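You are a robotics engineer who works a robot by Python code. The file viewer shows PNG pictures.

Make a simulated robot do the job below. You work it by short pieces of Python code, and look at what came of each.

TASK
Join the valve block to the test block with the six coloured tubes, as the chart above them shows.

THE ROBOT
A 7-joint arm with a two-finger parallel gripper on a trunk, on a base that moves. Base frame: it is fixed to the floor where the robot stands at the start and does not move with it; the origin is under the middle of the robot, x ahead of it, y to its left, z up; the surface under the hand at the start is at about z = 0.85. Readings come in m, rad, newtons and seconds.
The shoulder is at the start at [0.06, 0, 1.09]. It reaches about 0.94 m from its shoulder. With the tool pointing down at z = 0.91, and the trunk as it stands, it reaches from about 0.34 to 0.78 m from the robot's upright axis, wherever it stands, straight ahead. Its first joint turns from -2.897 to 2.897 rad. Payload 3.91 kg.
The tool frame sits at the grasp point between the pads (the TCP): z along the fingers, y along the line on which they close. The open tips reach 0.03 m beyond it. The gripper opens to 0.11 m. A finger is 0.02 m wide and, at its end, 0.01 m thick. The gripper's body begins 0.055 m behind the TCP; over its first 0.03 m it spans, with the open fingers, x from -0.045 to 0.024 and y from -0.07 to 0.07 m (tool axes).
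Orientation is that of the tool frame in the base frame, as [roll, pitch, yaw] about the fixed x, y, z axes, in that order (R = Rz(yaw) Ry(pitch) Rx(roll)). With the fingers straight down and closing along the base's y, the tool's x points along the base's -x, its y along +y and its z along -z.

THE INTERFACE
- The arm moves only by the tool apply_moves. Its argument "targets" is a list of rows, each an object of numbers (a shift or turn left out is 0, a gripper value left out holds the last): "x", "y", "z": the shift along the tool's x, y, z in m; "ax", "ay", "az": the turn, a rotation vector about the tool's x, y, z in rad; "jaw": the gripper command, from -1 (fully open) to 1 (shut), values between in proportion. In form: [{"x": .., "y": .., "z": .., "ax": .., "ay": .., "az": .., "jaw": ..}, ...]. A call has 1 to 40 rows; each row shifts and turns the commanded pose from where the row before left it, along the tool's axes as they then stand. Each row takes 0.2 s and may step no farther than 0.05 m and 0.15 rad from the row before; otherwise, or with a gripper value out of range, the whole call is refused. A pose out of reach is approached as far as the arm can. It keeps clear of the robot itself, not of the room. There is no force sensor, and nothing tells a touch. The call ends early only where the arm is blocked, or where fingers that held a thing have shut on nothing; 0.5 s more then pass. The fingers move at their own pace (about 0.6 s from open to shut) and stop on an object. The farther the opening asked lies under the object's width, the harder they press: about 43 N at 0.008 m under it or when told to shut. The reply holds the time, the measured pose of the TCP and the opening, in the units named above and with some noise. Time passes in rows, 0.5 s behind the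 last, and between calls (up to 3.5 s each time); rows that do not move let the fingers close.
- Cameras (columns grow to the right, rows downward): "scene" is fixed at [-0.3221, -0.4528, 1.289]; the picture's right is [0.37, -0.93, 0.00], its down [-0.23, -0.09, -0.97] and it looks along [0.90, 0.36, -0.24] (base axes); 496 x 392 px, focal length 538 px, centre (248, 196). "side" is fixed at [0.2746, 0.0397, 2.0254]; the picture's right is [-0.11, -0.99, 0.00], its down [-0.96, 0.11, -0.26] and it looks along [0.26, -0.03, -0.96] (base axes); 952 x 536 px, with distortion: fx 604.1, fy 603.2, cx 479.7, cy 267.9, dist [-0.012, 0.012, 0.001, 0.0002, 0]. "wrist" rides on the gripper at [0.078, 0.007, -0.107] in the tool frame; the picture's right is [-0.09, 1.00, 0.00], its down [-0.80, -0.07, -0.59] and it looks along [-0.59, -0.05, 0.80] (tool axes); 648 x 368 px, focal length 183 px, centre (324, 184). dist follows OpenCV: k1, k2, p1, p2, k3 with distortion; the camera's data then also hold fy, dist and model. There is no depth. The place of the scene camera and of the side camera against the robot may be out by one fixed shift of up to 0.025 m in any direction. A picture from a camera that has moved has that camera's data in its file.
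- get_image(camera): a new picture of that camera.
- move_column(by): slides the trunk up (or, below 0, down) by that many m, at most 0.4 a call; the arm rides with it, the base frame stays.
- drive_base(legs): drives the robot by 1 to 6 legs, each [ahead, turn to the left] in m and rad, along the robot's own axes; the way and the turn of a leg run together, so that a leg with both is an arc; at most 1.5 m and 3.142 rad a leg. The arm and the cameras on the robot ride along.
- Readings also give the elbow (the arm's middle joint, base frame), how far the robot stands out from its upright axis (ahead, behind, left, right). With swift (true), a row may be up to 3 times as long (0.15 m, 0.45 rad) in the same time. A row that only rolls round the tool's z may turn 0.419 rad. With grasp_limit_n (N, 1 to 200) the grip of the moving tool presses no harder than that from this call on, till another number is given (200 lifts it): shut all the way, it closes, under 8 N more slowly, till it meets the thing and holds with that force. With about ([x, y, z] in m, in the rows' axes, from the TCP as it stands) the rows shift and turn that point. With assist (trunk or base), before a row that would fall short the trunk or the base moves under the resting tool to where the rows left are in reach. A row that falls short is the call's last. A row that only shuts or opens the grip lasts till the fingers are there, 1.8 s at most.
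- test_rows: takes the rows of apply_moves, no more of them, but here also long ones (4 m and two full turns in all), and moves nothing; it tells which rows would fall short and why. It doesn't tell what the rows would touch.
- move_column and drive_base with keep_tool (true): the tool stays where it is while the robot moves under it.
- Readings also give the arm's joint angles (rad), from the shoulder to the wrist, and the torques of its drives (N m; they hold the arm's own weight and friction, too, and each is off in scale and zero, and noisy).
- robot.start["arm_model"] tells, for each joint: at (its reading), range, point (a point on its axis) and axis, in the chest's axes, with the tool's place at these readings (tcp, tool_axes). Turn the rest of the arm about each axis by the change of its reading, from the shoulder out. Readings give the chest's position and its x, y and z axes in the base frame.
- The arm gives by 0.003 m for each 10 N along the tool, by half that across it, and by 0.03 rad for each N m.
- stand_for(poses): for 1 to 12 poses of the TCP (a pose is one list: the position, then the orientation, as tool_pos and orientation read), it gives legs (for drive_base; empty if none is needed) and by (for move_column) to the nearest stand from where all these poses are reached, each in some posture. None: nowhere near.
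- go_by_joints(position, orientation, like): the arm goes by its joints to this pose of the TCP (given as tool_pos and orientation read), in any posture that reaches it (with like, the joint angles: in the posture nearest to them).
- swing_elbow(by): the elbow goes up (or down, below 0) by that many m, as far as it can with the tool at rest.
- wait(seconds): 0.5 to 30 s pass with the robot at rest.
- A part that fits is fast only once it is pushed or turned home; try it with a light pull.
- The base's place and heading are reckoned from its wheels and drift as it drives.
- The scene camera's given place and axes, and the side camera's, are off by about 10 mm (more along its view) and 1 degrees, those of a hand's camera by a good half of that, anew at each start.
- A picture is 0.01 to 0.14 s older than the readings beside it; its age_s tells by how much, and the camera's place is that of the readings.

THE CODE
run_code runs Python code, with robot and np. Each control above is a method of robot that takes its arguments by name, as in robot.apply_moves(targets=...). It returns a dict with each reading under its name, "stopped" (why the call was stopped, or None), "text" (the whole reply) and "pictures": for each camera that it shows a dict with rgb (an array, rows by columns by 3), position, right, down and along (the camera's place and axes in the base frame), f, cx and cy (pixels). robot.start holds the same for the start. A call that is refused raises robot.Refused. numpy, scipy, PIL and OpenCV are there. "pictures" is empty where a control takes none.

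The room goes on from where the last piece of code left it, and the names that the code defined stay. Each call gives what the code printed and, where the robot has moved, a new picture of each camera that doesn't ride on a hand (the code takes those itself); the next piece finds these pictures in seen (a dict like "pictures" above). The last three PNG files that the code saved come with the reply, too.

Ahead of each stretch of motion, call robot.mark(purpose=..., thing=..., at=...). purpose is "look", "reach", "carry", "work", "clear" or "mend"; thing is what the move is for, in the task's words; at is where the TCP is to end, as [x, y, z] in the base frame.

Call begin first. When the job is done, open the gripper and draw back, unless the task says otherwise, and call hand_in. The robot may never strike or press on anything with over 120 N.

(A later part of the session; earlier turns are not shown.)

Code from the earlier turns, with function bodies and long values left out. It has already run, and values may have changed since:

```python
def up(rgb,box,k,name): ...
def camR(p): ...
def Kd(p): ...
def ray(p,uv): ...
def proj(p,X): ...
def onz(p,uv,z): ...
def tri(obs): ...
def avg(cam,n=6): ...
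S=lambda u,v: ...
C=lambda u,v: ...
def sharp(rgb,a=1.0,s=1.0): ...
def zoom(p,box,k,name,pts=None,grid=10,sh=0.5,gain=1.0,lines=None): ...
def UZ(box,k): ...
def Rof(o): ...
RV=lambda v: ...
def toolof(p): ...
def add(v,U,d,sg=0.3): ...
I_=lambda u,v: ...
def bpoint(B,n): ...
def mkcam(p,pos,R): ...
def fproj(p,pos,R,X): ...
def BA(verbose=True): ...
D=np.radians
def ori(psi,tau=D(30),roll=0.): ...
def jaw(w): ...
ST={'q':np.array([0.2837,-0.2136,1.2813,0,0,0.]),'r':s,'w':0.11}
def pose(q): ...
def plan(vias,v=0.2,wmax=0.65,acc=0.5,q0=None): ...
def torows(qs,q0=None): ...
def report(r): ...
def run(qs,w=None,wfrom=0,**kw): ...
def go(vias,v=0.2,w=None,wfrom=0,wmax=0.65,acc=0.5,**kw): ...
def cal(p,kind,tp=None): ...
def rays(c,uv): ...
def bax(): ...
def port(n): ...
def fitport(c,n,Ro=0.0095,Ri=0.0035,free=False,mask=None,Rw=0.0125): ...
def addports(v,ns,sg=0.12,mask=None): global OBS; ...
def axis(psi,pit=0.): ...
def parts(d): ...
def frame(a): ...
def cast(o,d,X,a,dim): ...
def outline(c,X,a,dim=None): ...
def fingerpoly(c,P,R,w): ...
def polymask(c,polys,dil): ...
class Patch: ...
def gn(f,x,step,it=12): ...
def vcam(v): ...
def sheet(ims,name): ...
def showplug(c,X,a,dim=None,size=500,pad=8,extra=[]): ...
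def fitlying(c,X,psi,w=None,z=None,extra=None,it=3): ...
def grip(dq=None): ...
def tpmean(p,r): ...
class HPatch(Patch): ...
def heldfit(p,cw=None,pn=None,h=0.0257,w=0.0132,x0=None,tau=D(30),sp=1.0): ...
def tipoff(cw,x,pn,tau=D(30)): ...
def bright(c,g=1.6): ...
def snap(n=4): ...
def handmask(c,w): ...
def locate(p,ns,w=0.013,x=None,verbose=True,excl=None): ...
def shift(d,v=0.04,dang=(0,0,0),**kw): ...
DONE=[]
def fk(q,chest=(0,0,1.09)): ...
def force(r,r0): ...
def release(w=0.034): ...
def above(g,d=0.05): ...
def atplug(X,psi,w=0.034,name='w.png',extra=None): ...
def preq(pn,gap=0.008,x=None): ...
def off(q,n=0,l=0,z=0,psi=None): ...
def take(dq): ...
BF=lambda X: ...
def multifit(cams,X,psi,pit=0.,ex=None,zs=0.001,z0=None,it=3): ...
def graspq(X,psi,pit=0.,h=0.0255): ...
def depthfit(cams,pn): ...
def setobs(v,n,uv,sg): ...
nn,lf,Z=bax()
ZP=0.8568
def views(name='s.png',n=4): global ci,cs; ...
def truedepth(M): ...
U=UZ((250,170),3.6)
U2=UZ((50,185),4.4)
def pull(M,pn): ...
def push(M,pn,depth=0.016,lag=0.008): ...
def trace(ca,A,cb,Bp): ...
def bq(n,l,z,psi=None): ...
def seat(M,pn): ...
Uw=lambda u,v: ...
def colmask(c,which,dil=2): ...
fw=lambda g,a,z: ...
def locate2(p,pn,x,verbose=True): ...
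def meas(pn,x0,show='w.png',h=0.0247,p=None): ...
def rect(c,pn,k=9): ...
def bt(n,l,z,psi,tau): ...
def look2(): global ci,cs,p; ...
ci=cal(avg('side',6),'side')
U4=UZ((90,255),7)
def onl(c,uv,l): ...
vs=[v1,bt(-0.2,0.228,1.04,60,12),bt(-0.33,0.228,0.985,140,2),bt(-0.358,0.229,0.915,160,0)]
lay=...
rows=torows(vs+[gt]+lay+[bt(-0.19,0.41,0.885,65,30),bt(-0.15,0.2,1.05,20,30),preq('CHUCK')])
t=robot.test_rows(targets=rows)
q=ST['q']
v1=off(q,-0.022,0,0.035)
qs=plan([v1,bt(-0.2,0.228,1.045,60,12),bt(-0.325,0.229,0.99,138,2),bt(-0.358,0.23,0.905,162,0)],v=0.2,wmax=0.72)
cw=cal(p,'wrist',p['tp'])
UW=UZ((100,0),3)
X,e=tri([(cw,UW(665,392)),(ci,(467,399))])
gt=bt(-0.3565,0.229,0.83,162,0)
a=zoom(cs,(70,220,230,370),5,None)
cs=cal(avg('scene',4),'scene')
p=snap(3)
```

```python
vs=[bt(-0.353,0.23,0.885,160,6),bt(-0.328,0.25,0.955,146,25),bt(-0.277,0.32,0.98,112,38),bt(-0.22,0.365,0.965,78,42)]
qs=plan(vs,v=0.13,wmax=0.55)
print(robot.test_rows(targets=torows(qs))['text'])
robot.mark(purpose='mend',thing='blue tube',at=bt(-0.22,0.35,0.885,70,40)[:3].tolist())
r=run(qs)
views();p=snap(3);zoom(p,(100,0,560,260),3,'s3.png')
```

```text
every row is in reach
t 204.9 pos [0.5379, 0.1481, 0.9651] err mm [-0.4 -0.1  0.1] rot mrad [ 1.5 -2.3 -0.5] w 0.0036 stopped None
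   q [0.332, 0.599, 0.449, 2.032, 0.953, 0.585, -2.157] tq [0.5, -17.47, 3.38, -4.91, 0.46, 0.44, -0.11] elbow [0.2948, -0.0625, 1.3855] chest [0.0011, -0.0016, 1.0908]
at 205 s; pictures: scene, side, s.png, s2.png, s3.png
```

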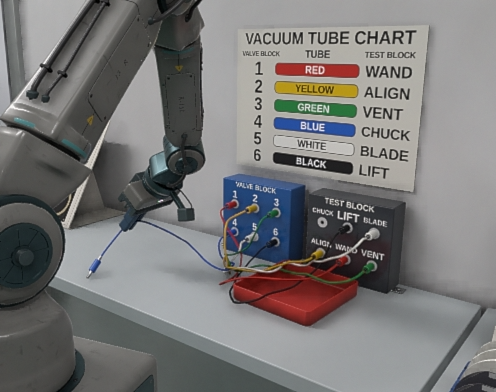

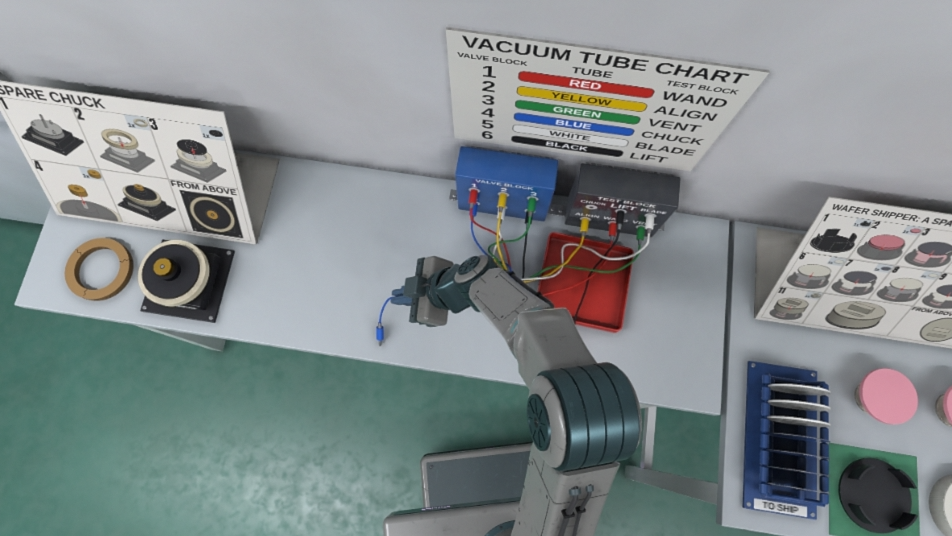

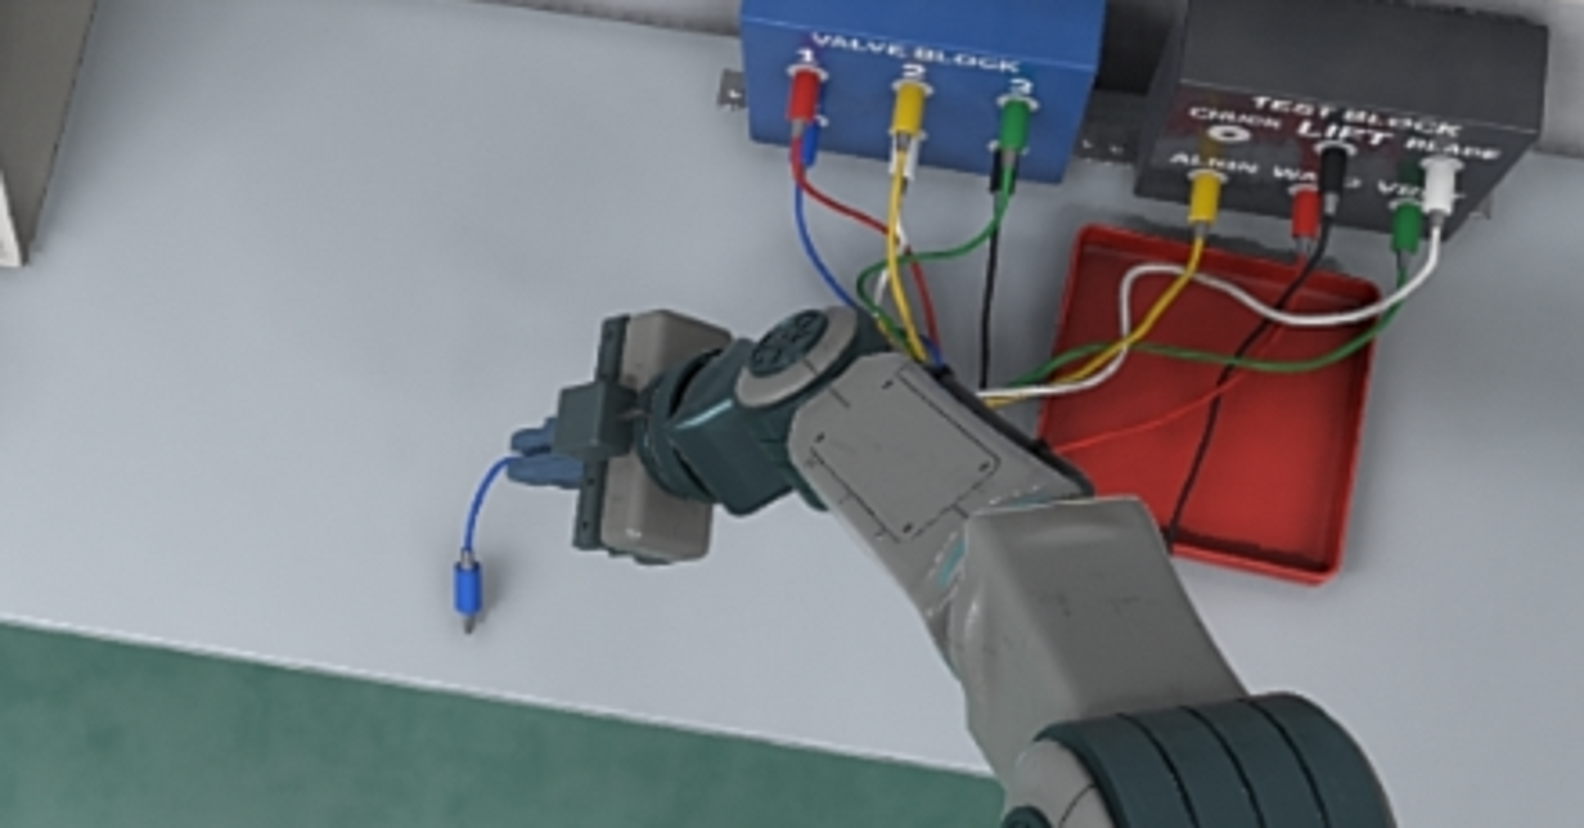

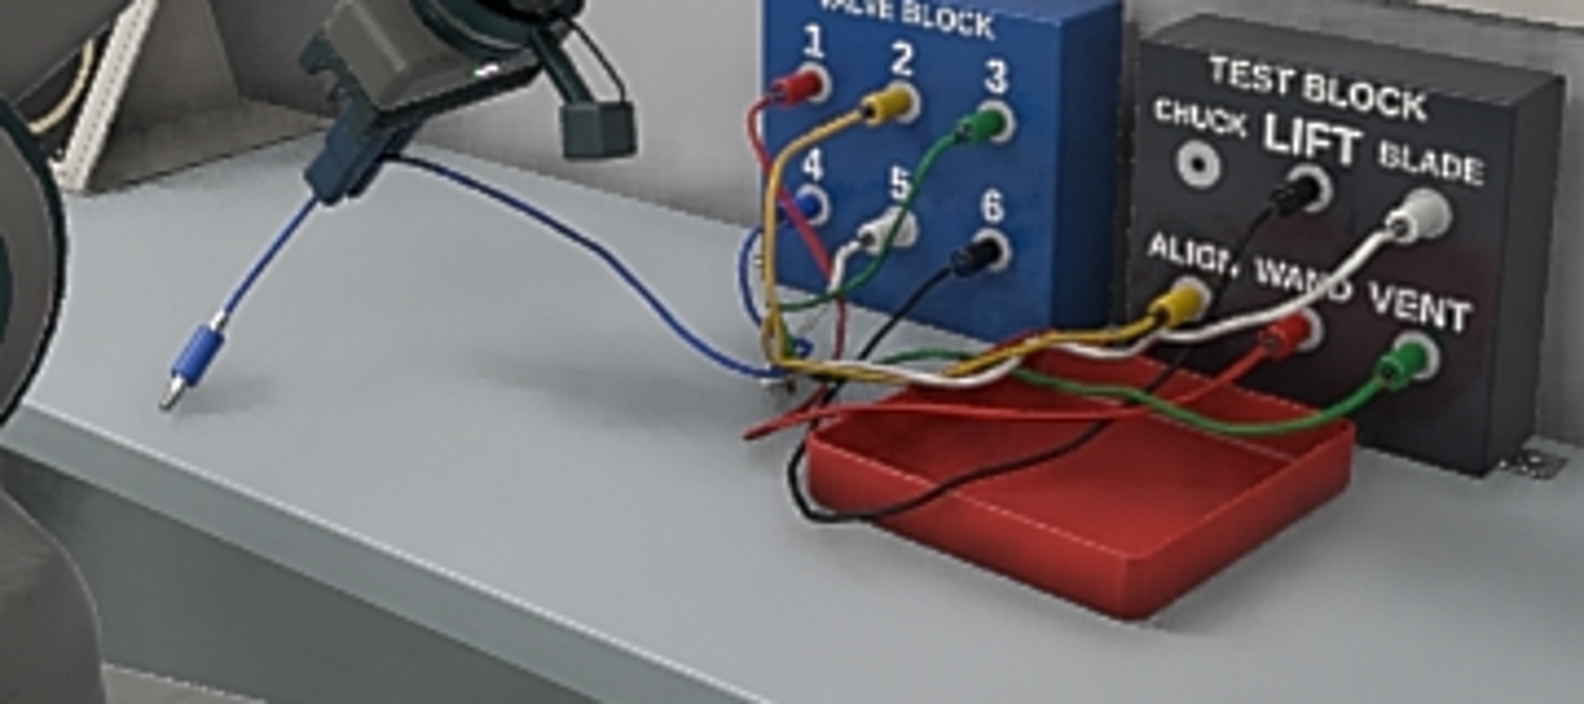

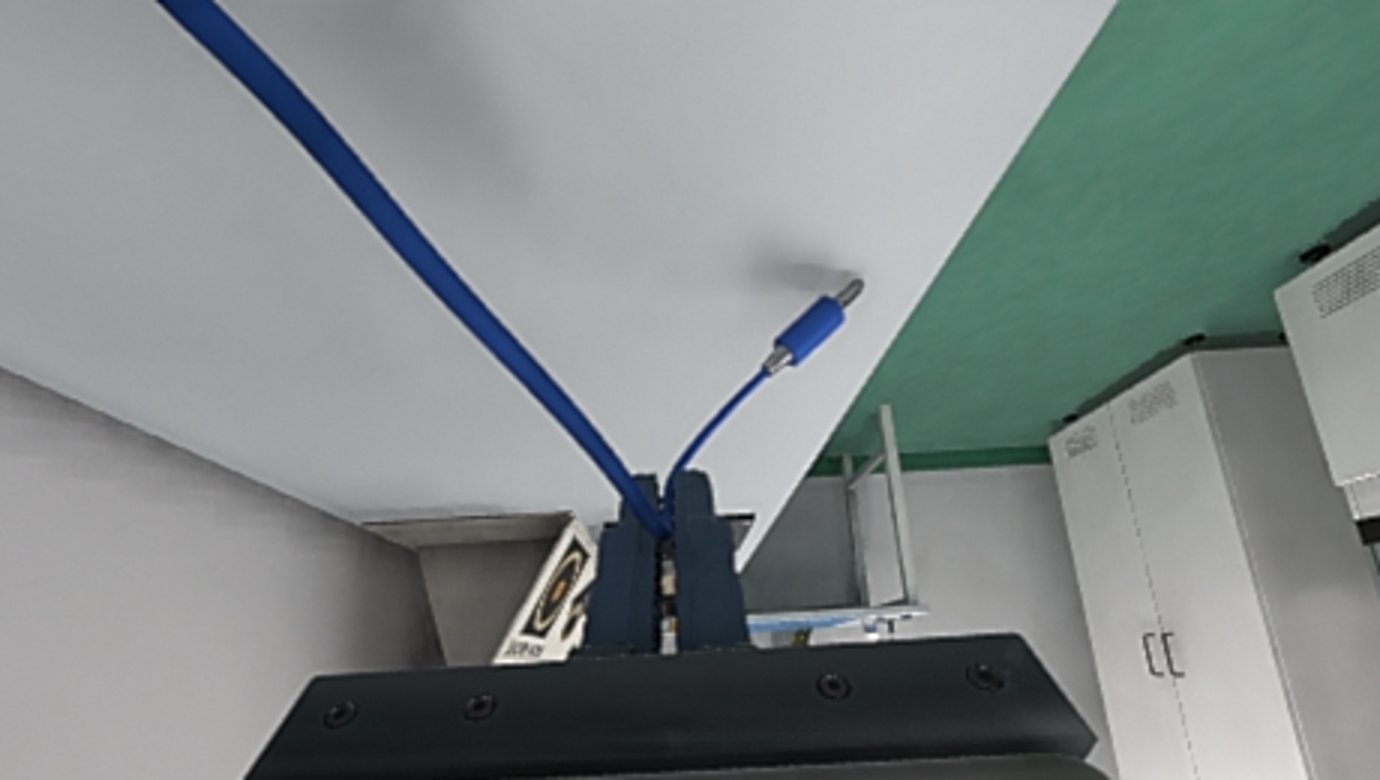

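```python
X,e=tri([(ci,U(469,632)),(cs,U2(165,410))]);P,R=pose(ST['q']);print(BF(X),e,np.linalg.norm(X-(P+R@[0,0,0.03])))
r=go([bt(-0.2,0.362,0.993,70,46),bt(-0.17,0.365,0.992,60,47)],v=0.1)
views()
```

```text
[-0.3003  0.413   0.8507] [0.0005942101115819685, 0.0005942101115819843] 0.12466649967981502
t 206.6 pos [0.5862, 0.1371, 0.9921] err mm [-0.4  1.8  0.1] rot mrad [-3.5  2.5 -1.2] w 0.0036 stopped None
   q [0.407, 0.585, 0.524, 2.018, 1.218, 0.443, -2.155] tq [-0.11, -16.84, 3.37, -5.5, 0.32, 0.55, -0.01] elbow [0.284, -0.0798, 1.3887] chest [0.0011, -0.0012, 1.0908]
at 207 s; pictures: scene, side, s.png, s2.png
```

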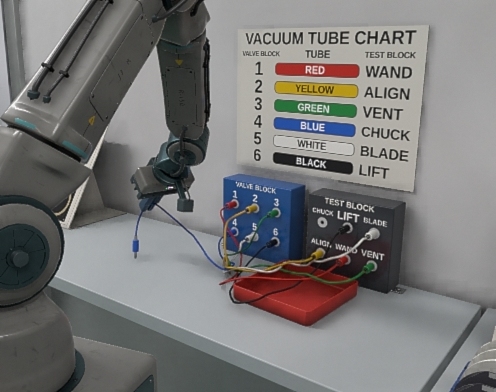

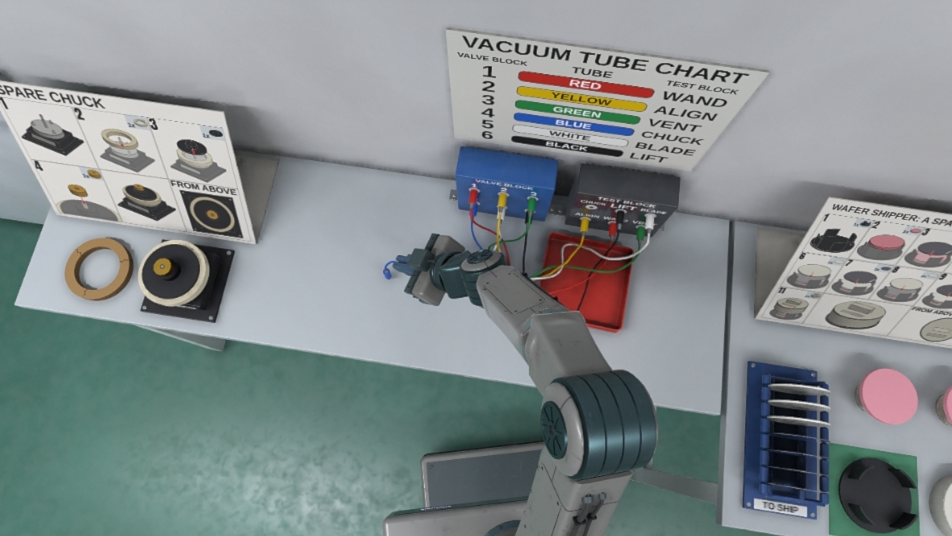

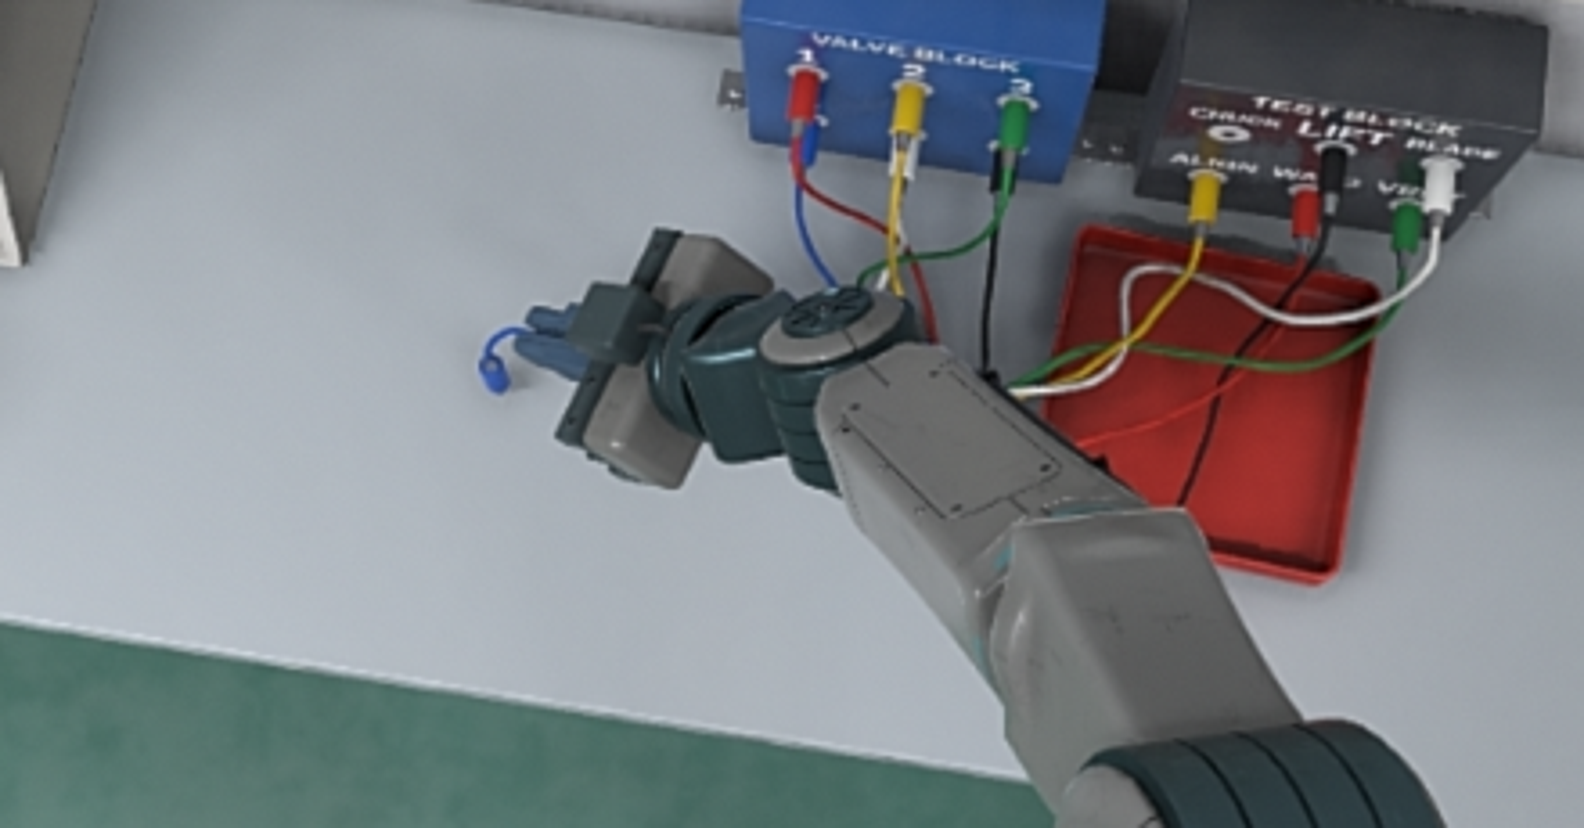

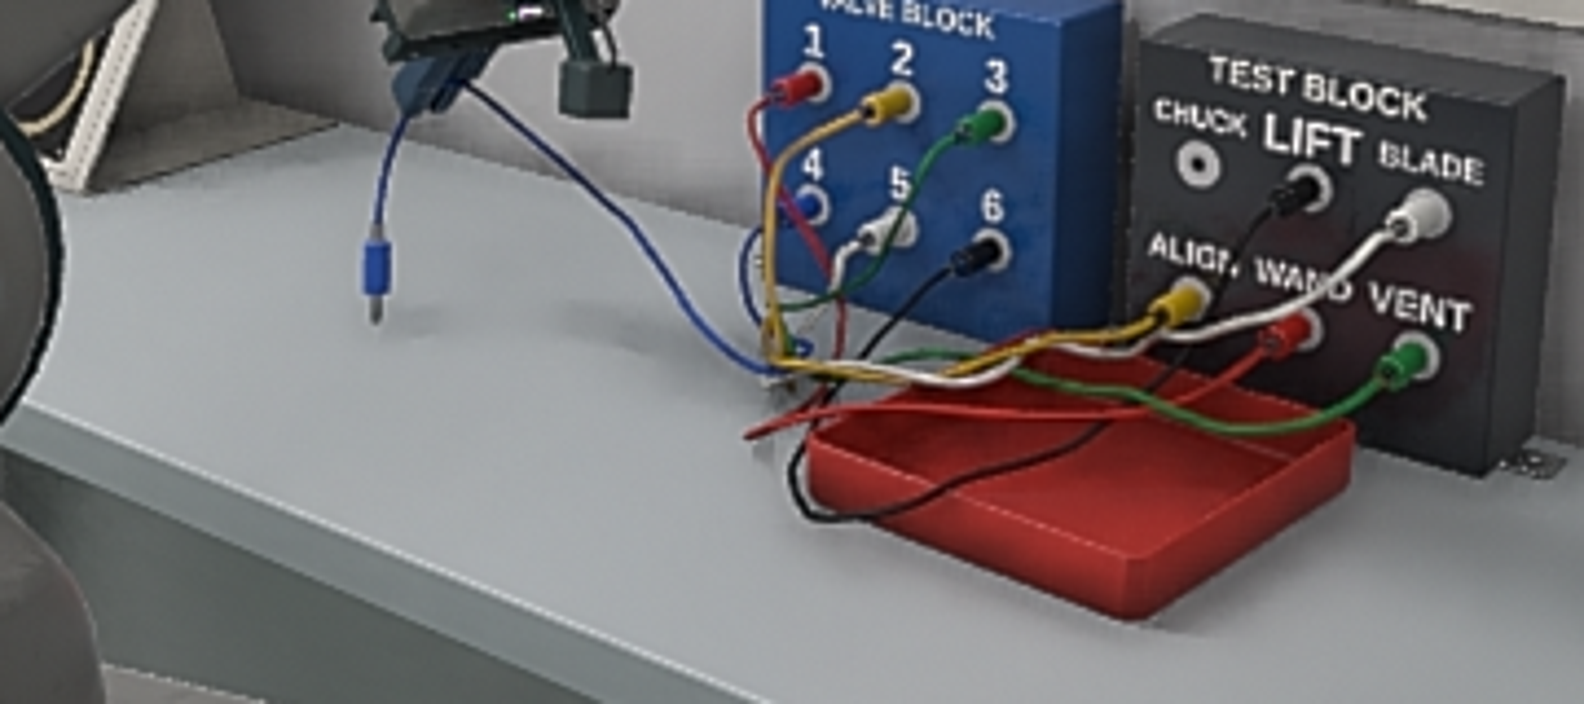

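```python
X,e=tri([(ci,U(501,392)),(cs,U2(376,322))]);print(BF(X),e);X[2]=0.851
vs=[]
for th,ps,tau in [(30,56,45),(50,51,40),(68,48,35),(80,47,32)]:
    F=X+0.127*(-np.sin(D(th))*axis(D(ps))+np.cos(D(th))*Z);q=np.r_[F,D(ps),D(tau),0];q[:3]-=pose(q)[1]@[0,0,0.03];vs.append(q);print(BF(q[:3]))
qs=plan(vs,v=0.09);t=robot.test_rows(targets=torows(qs))['text'];print(t);assert t.startswith('every')
robot.mark(purpose='mend',thing='blue tube',at=vs[-1][:3].tolist())
r=run(qs)
views();p=snap(3);zoom(p,(100,0,560,260),3,'s3.png')
```

```text
[-0.1666  0.4217  0.8506] [0.0006992047829525986, 0.0006992047829525306]
[-0.1942  0.3416  0.9822]
[-0.214   0.3152  0.9556]
[-0.2279  0.3014  0.9231]
[-0.2328  0.2972  0.8985]
every row is in reach
t 209.2 pos [0.5076, 0.0854, 0.8995] err mm [-0.8 -0.6  1. ] rot mrad [ 3.3 -6.  -0.1] w 0.0036 stopped None
   q [0.295, 0.579, 0.358, 2.283, 1.901, 0.234, -2.719] tq [0.54, -15.91, 2.54, -3.66, 0.07, 0.47, -0.01] elbow [0.2926, -0.0529, 1.3873] chest [-0.0, -0.0007, 1.089]
at 209 s; pictures: scene, side, s.png, s2.png, s3.png
```

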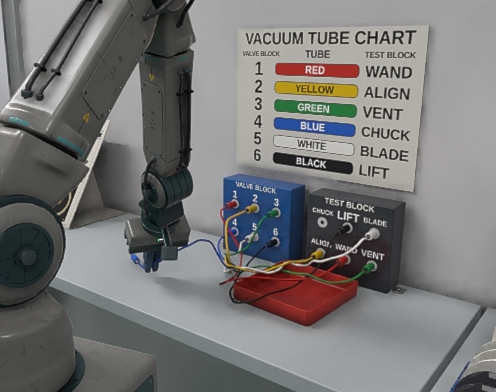

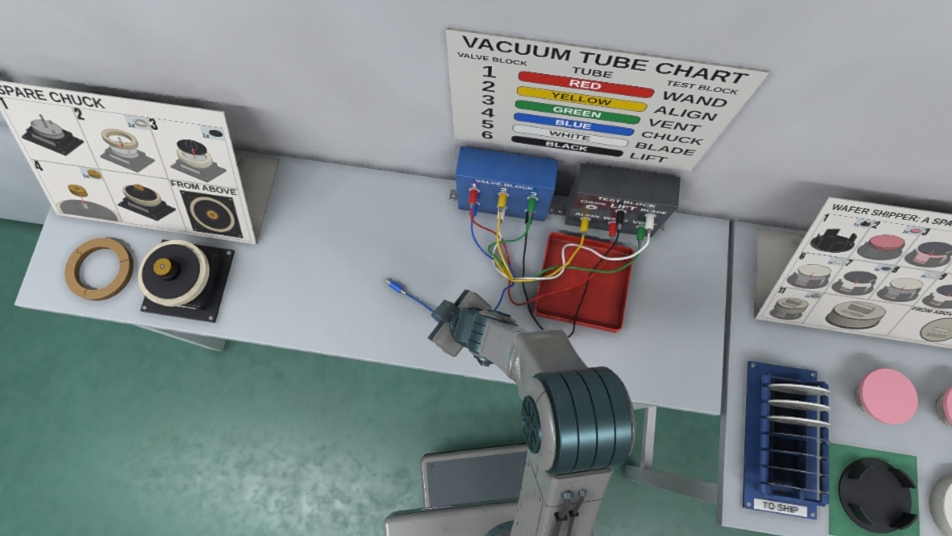

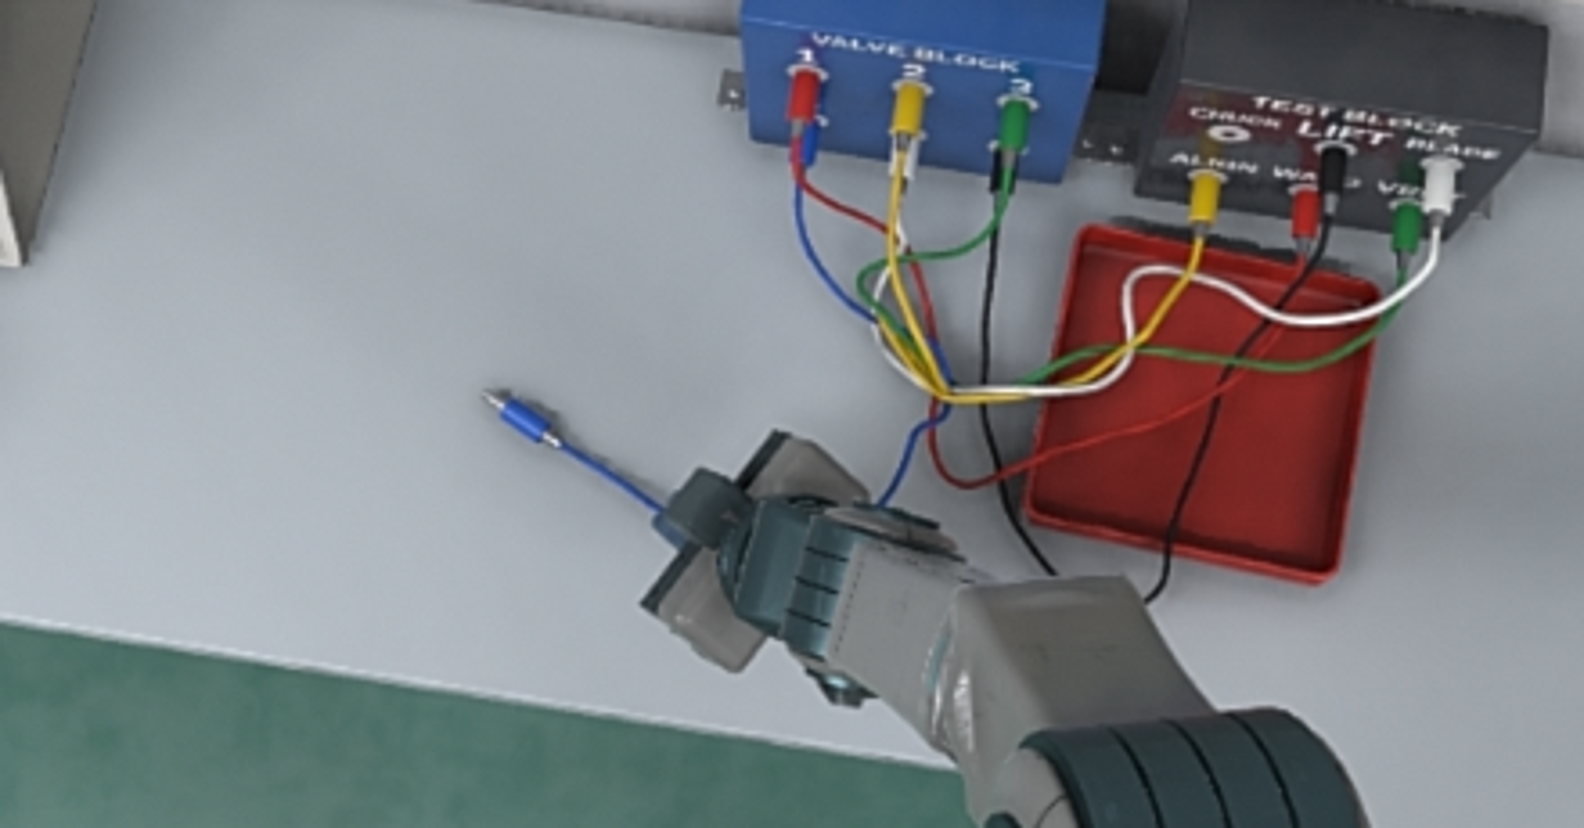

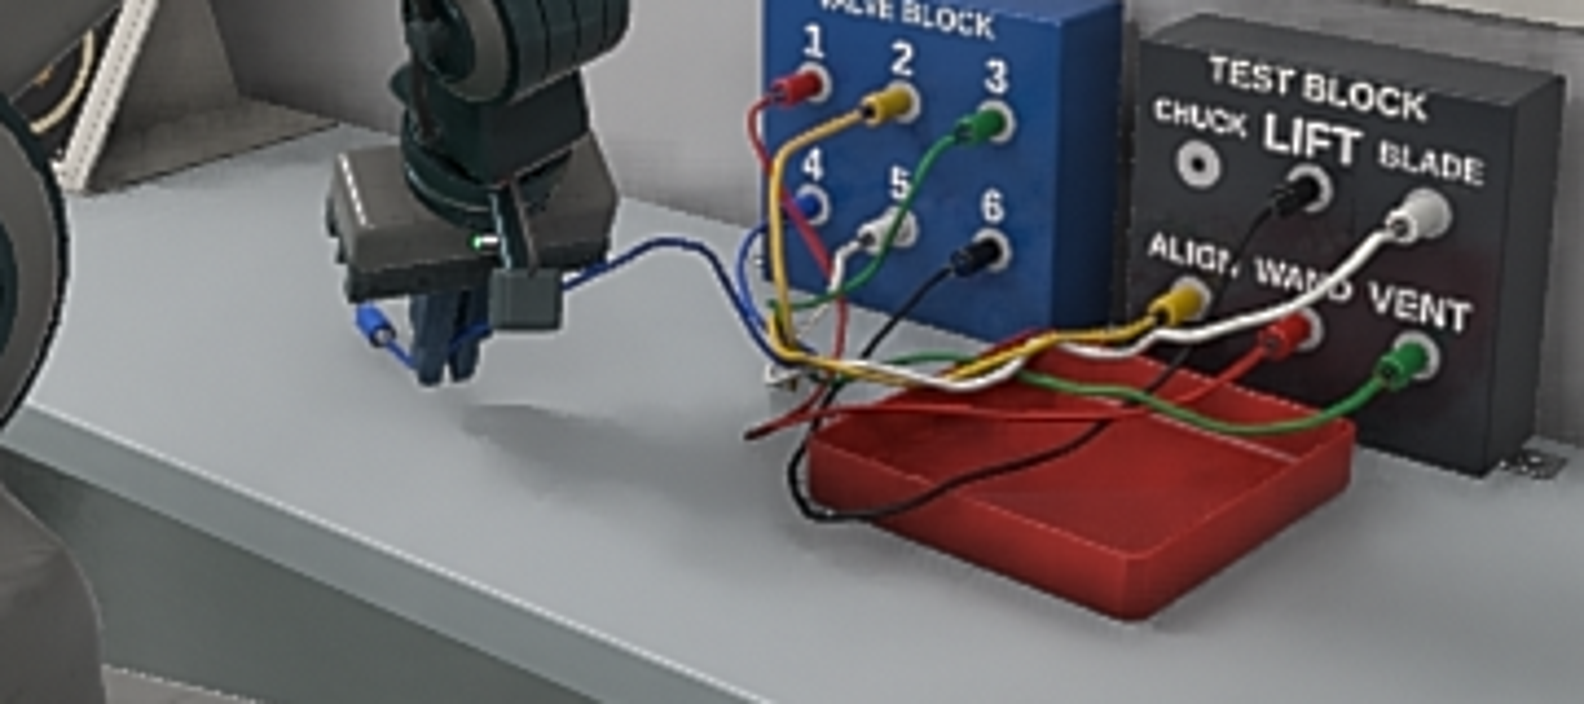

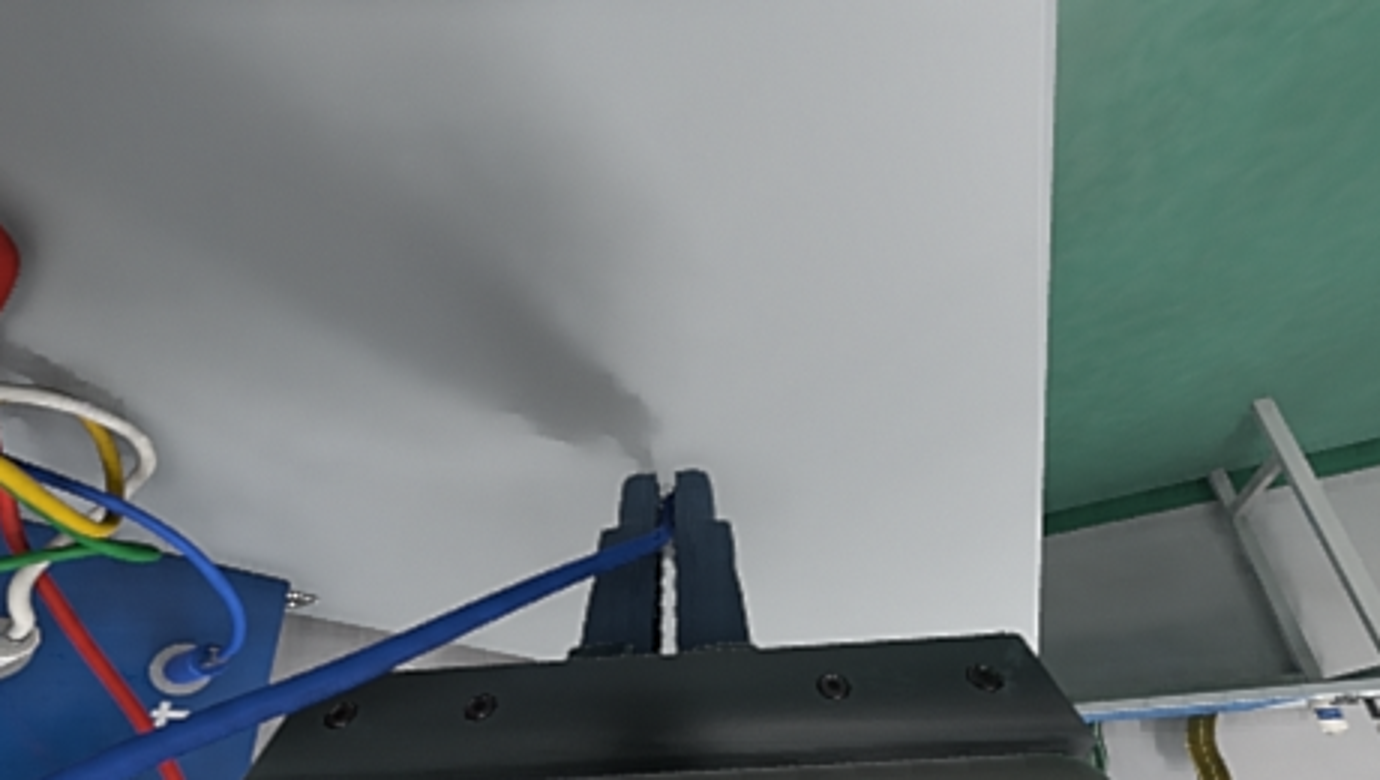

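```python
q=ST['q']
robot.mark(purpose='clear',thing='blue tube',at=q[:3].tolist())
r=run([q.copy()],w=0.028,grasp_limit_n=200)
for i in range(3): robot.get_image(camera='scene')
views(n=6);p=snap(3);zoom(p,(100,0,560,260),3,'s3.png')
```

```text
t 209.8 pos [0.5076, 0.0856, 0.8996] err mm [-0.8 -0.4  1.1] rot mrad [ 3.3 -6.  -0.1] w 0.0284 stopped None
   q [0.295, 0.579, 0.358, 2.283, 1.902, 0.232, -2.719] tq [0.09, -15.05, 2.38, -3.79, 0.04, 0.56, -0.06] elbow [0.2926, -0.0529, 1.3873] chest [-0.0, -0.0006, 1.0889]
at 210 s; pictures: scene, side, s.png, s2.png, s3.png
```

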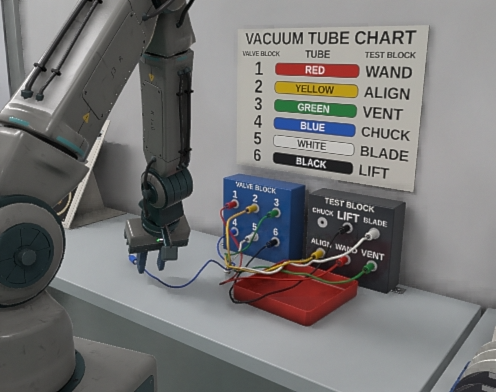

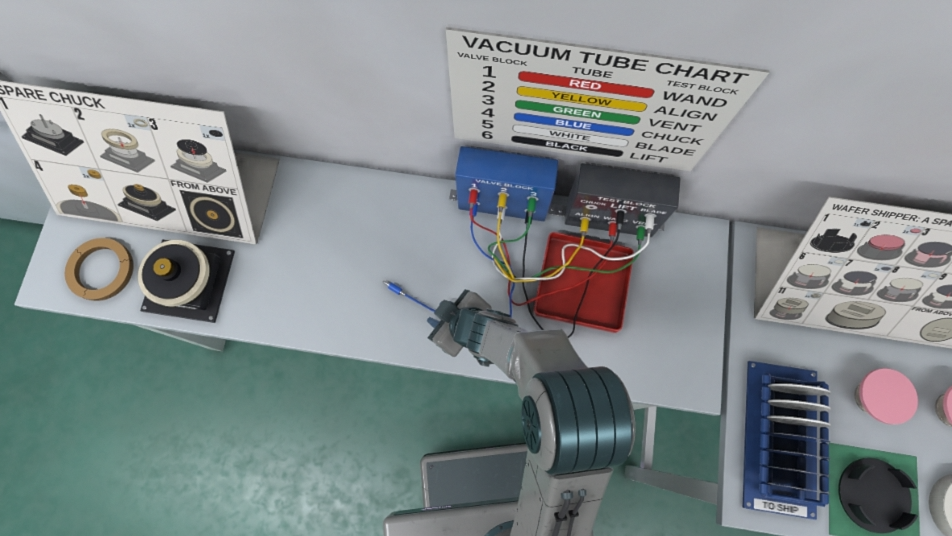

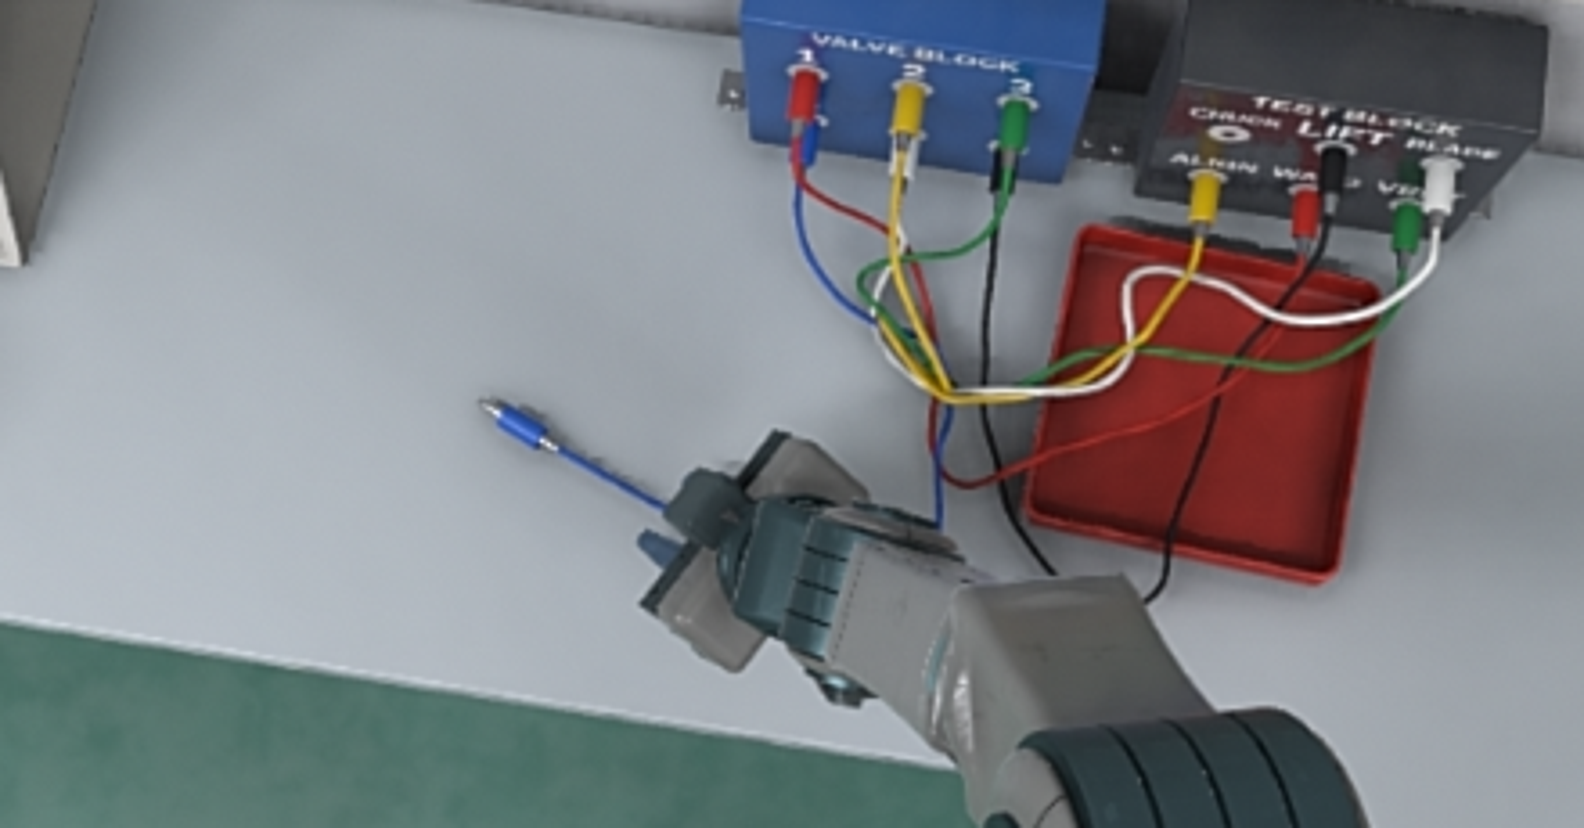

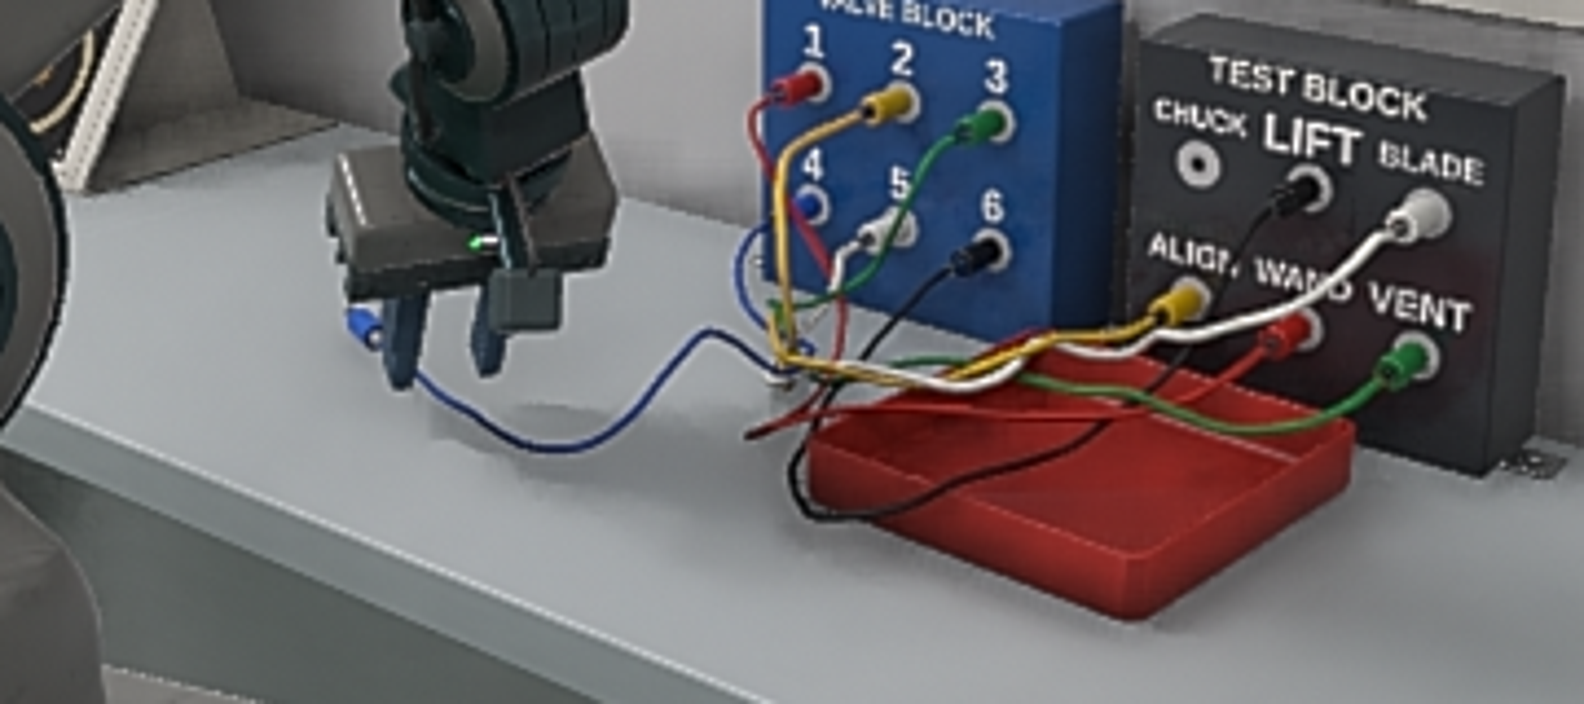

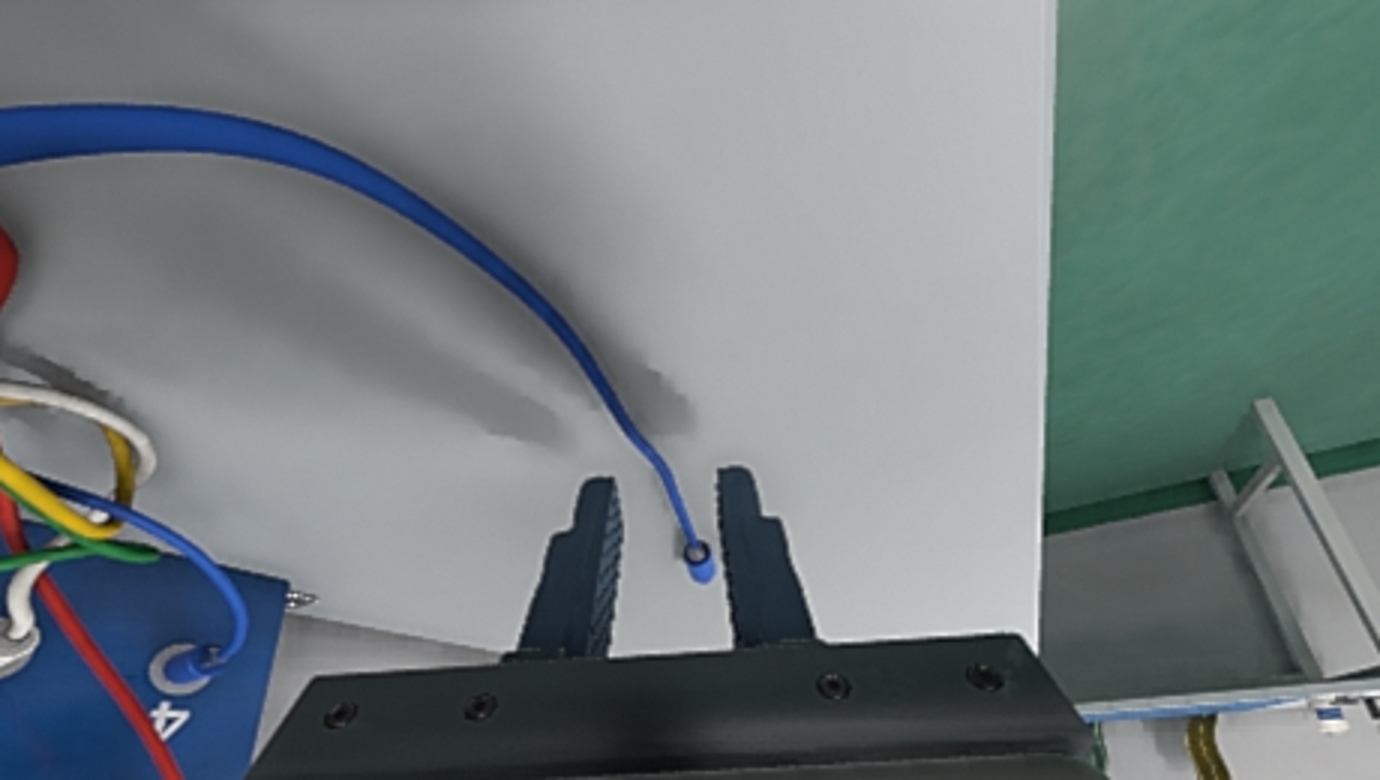

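```python
X=onz(ci,U(520,426),ZP);Xp,ps,e=fitlying(ci,X,D(52));print(BF(Xp),np.degrees(ps),e)
cw=cal(p,'wrist',p['tp']);x,e=multifit([cw,ci],Xp,ps,0.,ex=[handmask(cw,0.028),None],zs=0.002);print(BF(x[:3]),np.degrees(x[3:]),e)
g=graspq(Xp,ps);pre=preq('CHUCK')
reach=[fw(g,-0.025,0.015),g]
carry=lambda g,pre:[off(g,0,-0.008,0.04),bt(-0.165,0.33,1.04,40,22),bt(-0.125,0.19,1.125,10,18),bt(-0.085,0.075,1.09,-12,25),off(pre,-0.012,0,0.022),pre]
t=robot.test_rows(targets=torows(reach+carry(g,pre)+[off(pre,0.03)]))['text'];print(t);assert t.startswith('every') and abs(x[4])<D(5)
robot.mark(purpose='reach',thing='blue tube',at=g[:3].tolist())
r=go(reach,v=0.11)
dq=atplug(Xp,ps,0.028)
```

```text
[-0.1851  0.405   0.8568] 52.365260977218576 11.357104983744977
[-0.1853  0.405   0.8575] [53.3515  0.1137] 10.930781994759487
every row is in reach
t 211.9 pos [0.574, 0.1671, 0.8818] err mm [0.2 0.4 0.1] rot mrad [ 0.9  2.1 -5.1] w 0.0284 stopped None
   q [0.017, 0.712, 0.255, 1.995, 1.244, 0.201, -1.965] tq [0.53, -19.25, 2.38, -4.64, 0.23, 0.16, -0.1] elbow [0.3346, 0.0062, 1.3561] chest [0.0001, -0.0005, 1.0892]
plug [0.581  0.1777 0.8568] 52.5 deg e 11.4 corr(a,l,z) mm [-2.1  0.2  0.7] dpsi 0.2
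at 212 s; pictures: scene, side, w.png
```

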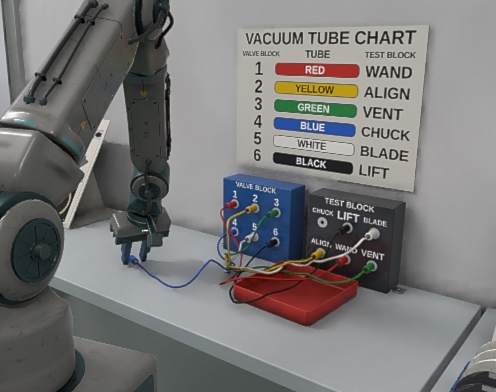

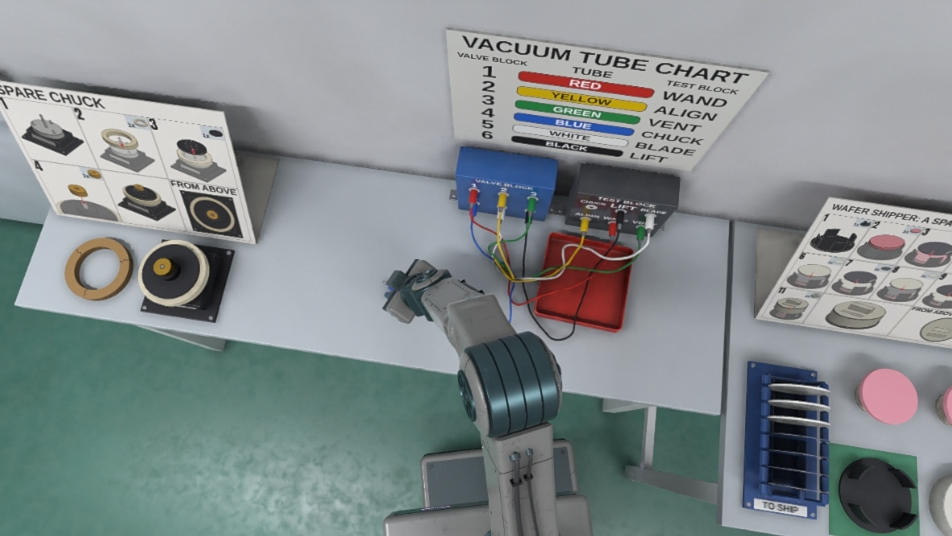

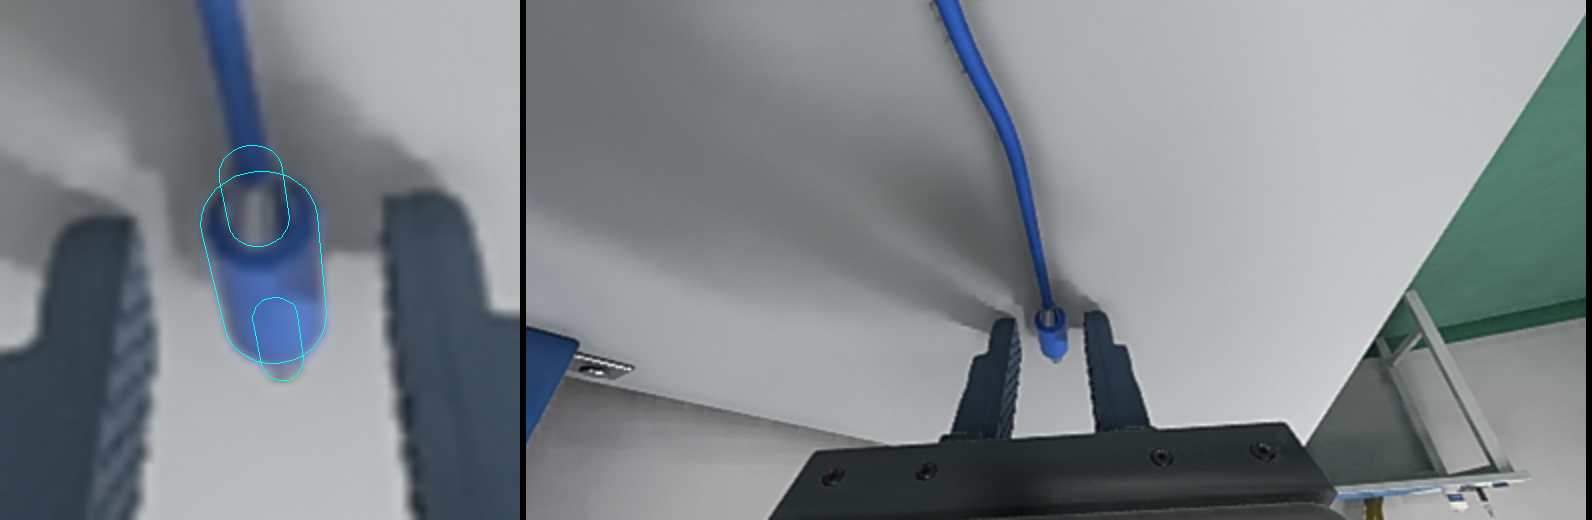

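```python
dq[2]=0.0002;dq[:2]*=0.8
xh=take(dq)
pn='CHUCK';pre=preq(pn,x=xh)
qs=plan(carry(ST['q'],pre),v=0.17)
t=robot.test_rows(targets=torows(qs))['text'];print(len(qs),t);assert t.startswith('every')
robot.mark(purpose='carry',thing='blue tube',at=pre[:3].tolist())
r=run(qs)
rfree=r; M=meas(pn,xh)
views('s3.png')
```

```text
t 212.5 pos [0.5735, 0.1657, 0.8808] err mm [ 0.9  0.2 -1.1] rot mrad [-0.2  4.1  3. ] w 0.0122 stopped None
   q [0.019, 0.71, 0.253, 1.997, 1.237, 0.208, -1.969] tq [0.12, -18.89, 2.03, -4.63, 0.13, 0.32, -0.06] elbow [0.3342, 0.0044, 1.3548] chest [-0.0, -0.0005, 1.0892]
held [ 13.4  -0.1 -24.7] [ 0.3 -0.6] 9.105733354635086
20 every row is in reach
t 217.0 pos [0.6218, -0.193, 0.9879] err mm [-0.9  2.1 -1.6] rot mrad [ 2.   2.1 -4.2] w 0.0122 stopped None
   q [0.038, 0.571, -0.403, 1.857, 0.869, 0.326, -0.836] tq [-0.38, -18.02, -1.8, -6.57, 0.27, -0.5, -0.02] elbow [0.2957, -0.0253, 1.3918] chest [-0.0001, -0.0007, 1.0889]
ports [('1', 10, [1.3, -0.4]), ('2', 9, [1.2, -0.4]), ('3', 8, [1.4, -0.3]), ('4', 6, [1.2, -0.6]), ('5', 6, [1.1, -0.5]), ('6', 6, [1.3, -0.7]), ('CHUCK', 7, [1.2, -0.5]), ('LIFT', 11, [1.1, -0.1]), ('BLADE', 12, [1.1, 0.1]), ('WAND', 7, [1.0, -0.1]), ('VENT', 9, [0.8, 0.0])] shift [-0.1 -1.2  0.2  1.  -0.2 -0.1] res [-0.1 -0.3  0.1 -0.3 -0.7 -0.3  0.2  0.   0.4 -0.2 -0.1  0.5 -0.4  1.6  0.1 -0.5 -0.2 -0.8  0.1 -0.4  0.6 -0.6]
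held [ 13.3  -0.1 -24.7] [-0.1 -0.5] e 13.4 TIP [-8.4  0.8 -1.6] (as gripped [-8.4  1.  -1.6] ) ang [-0.2 -0.6] tcp [-49.9   1.   23.4]
at 217 s; pictures: scene, side, w.png, s3.png, s2.png
```

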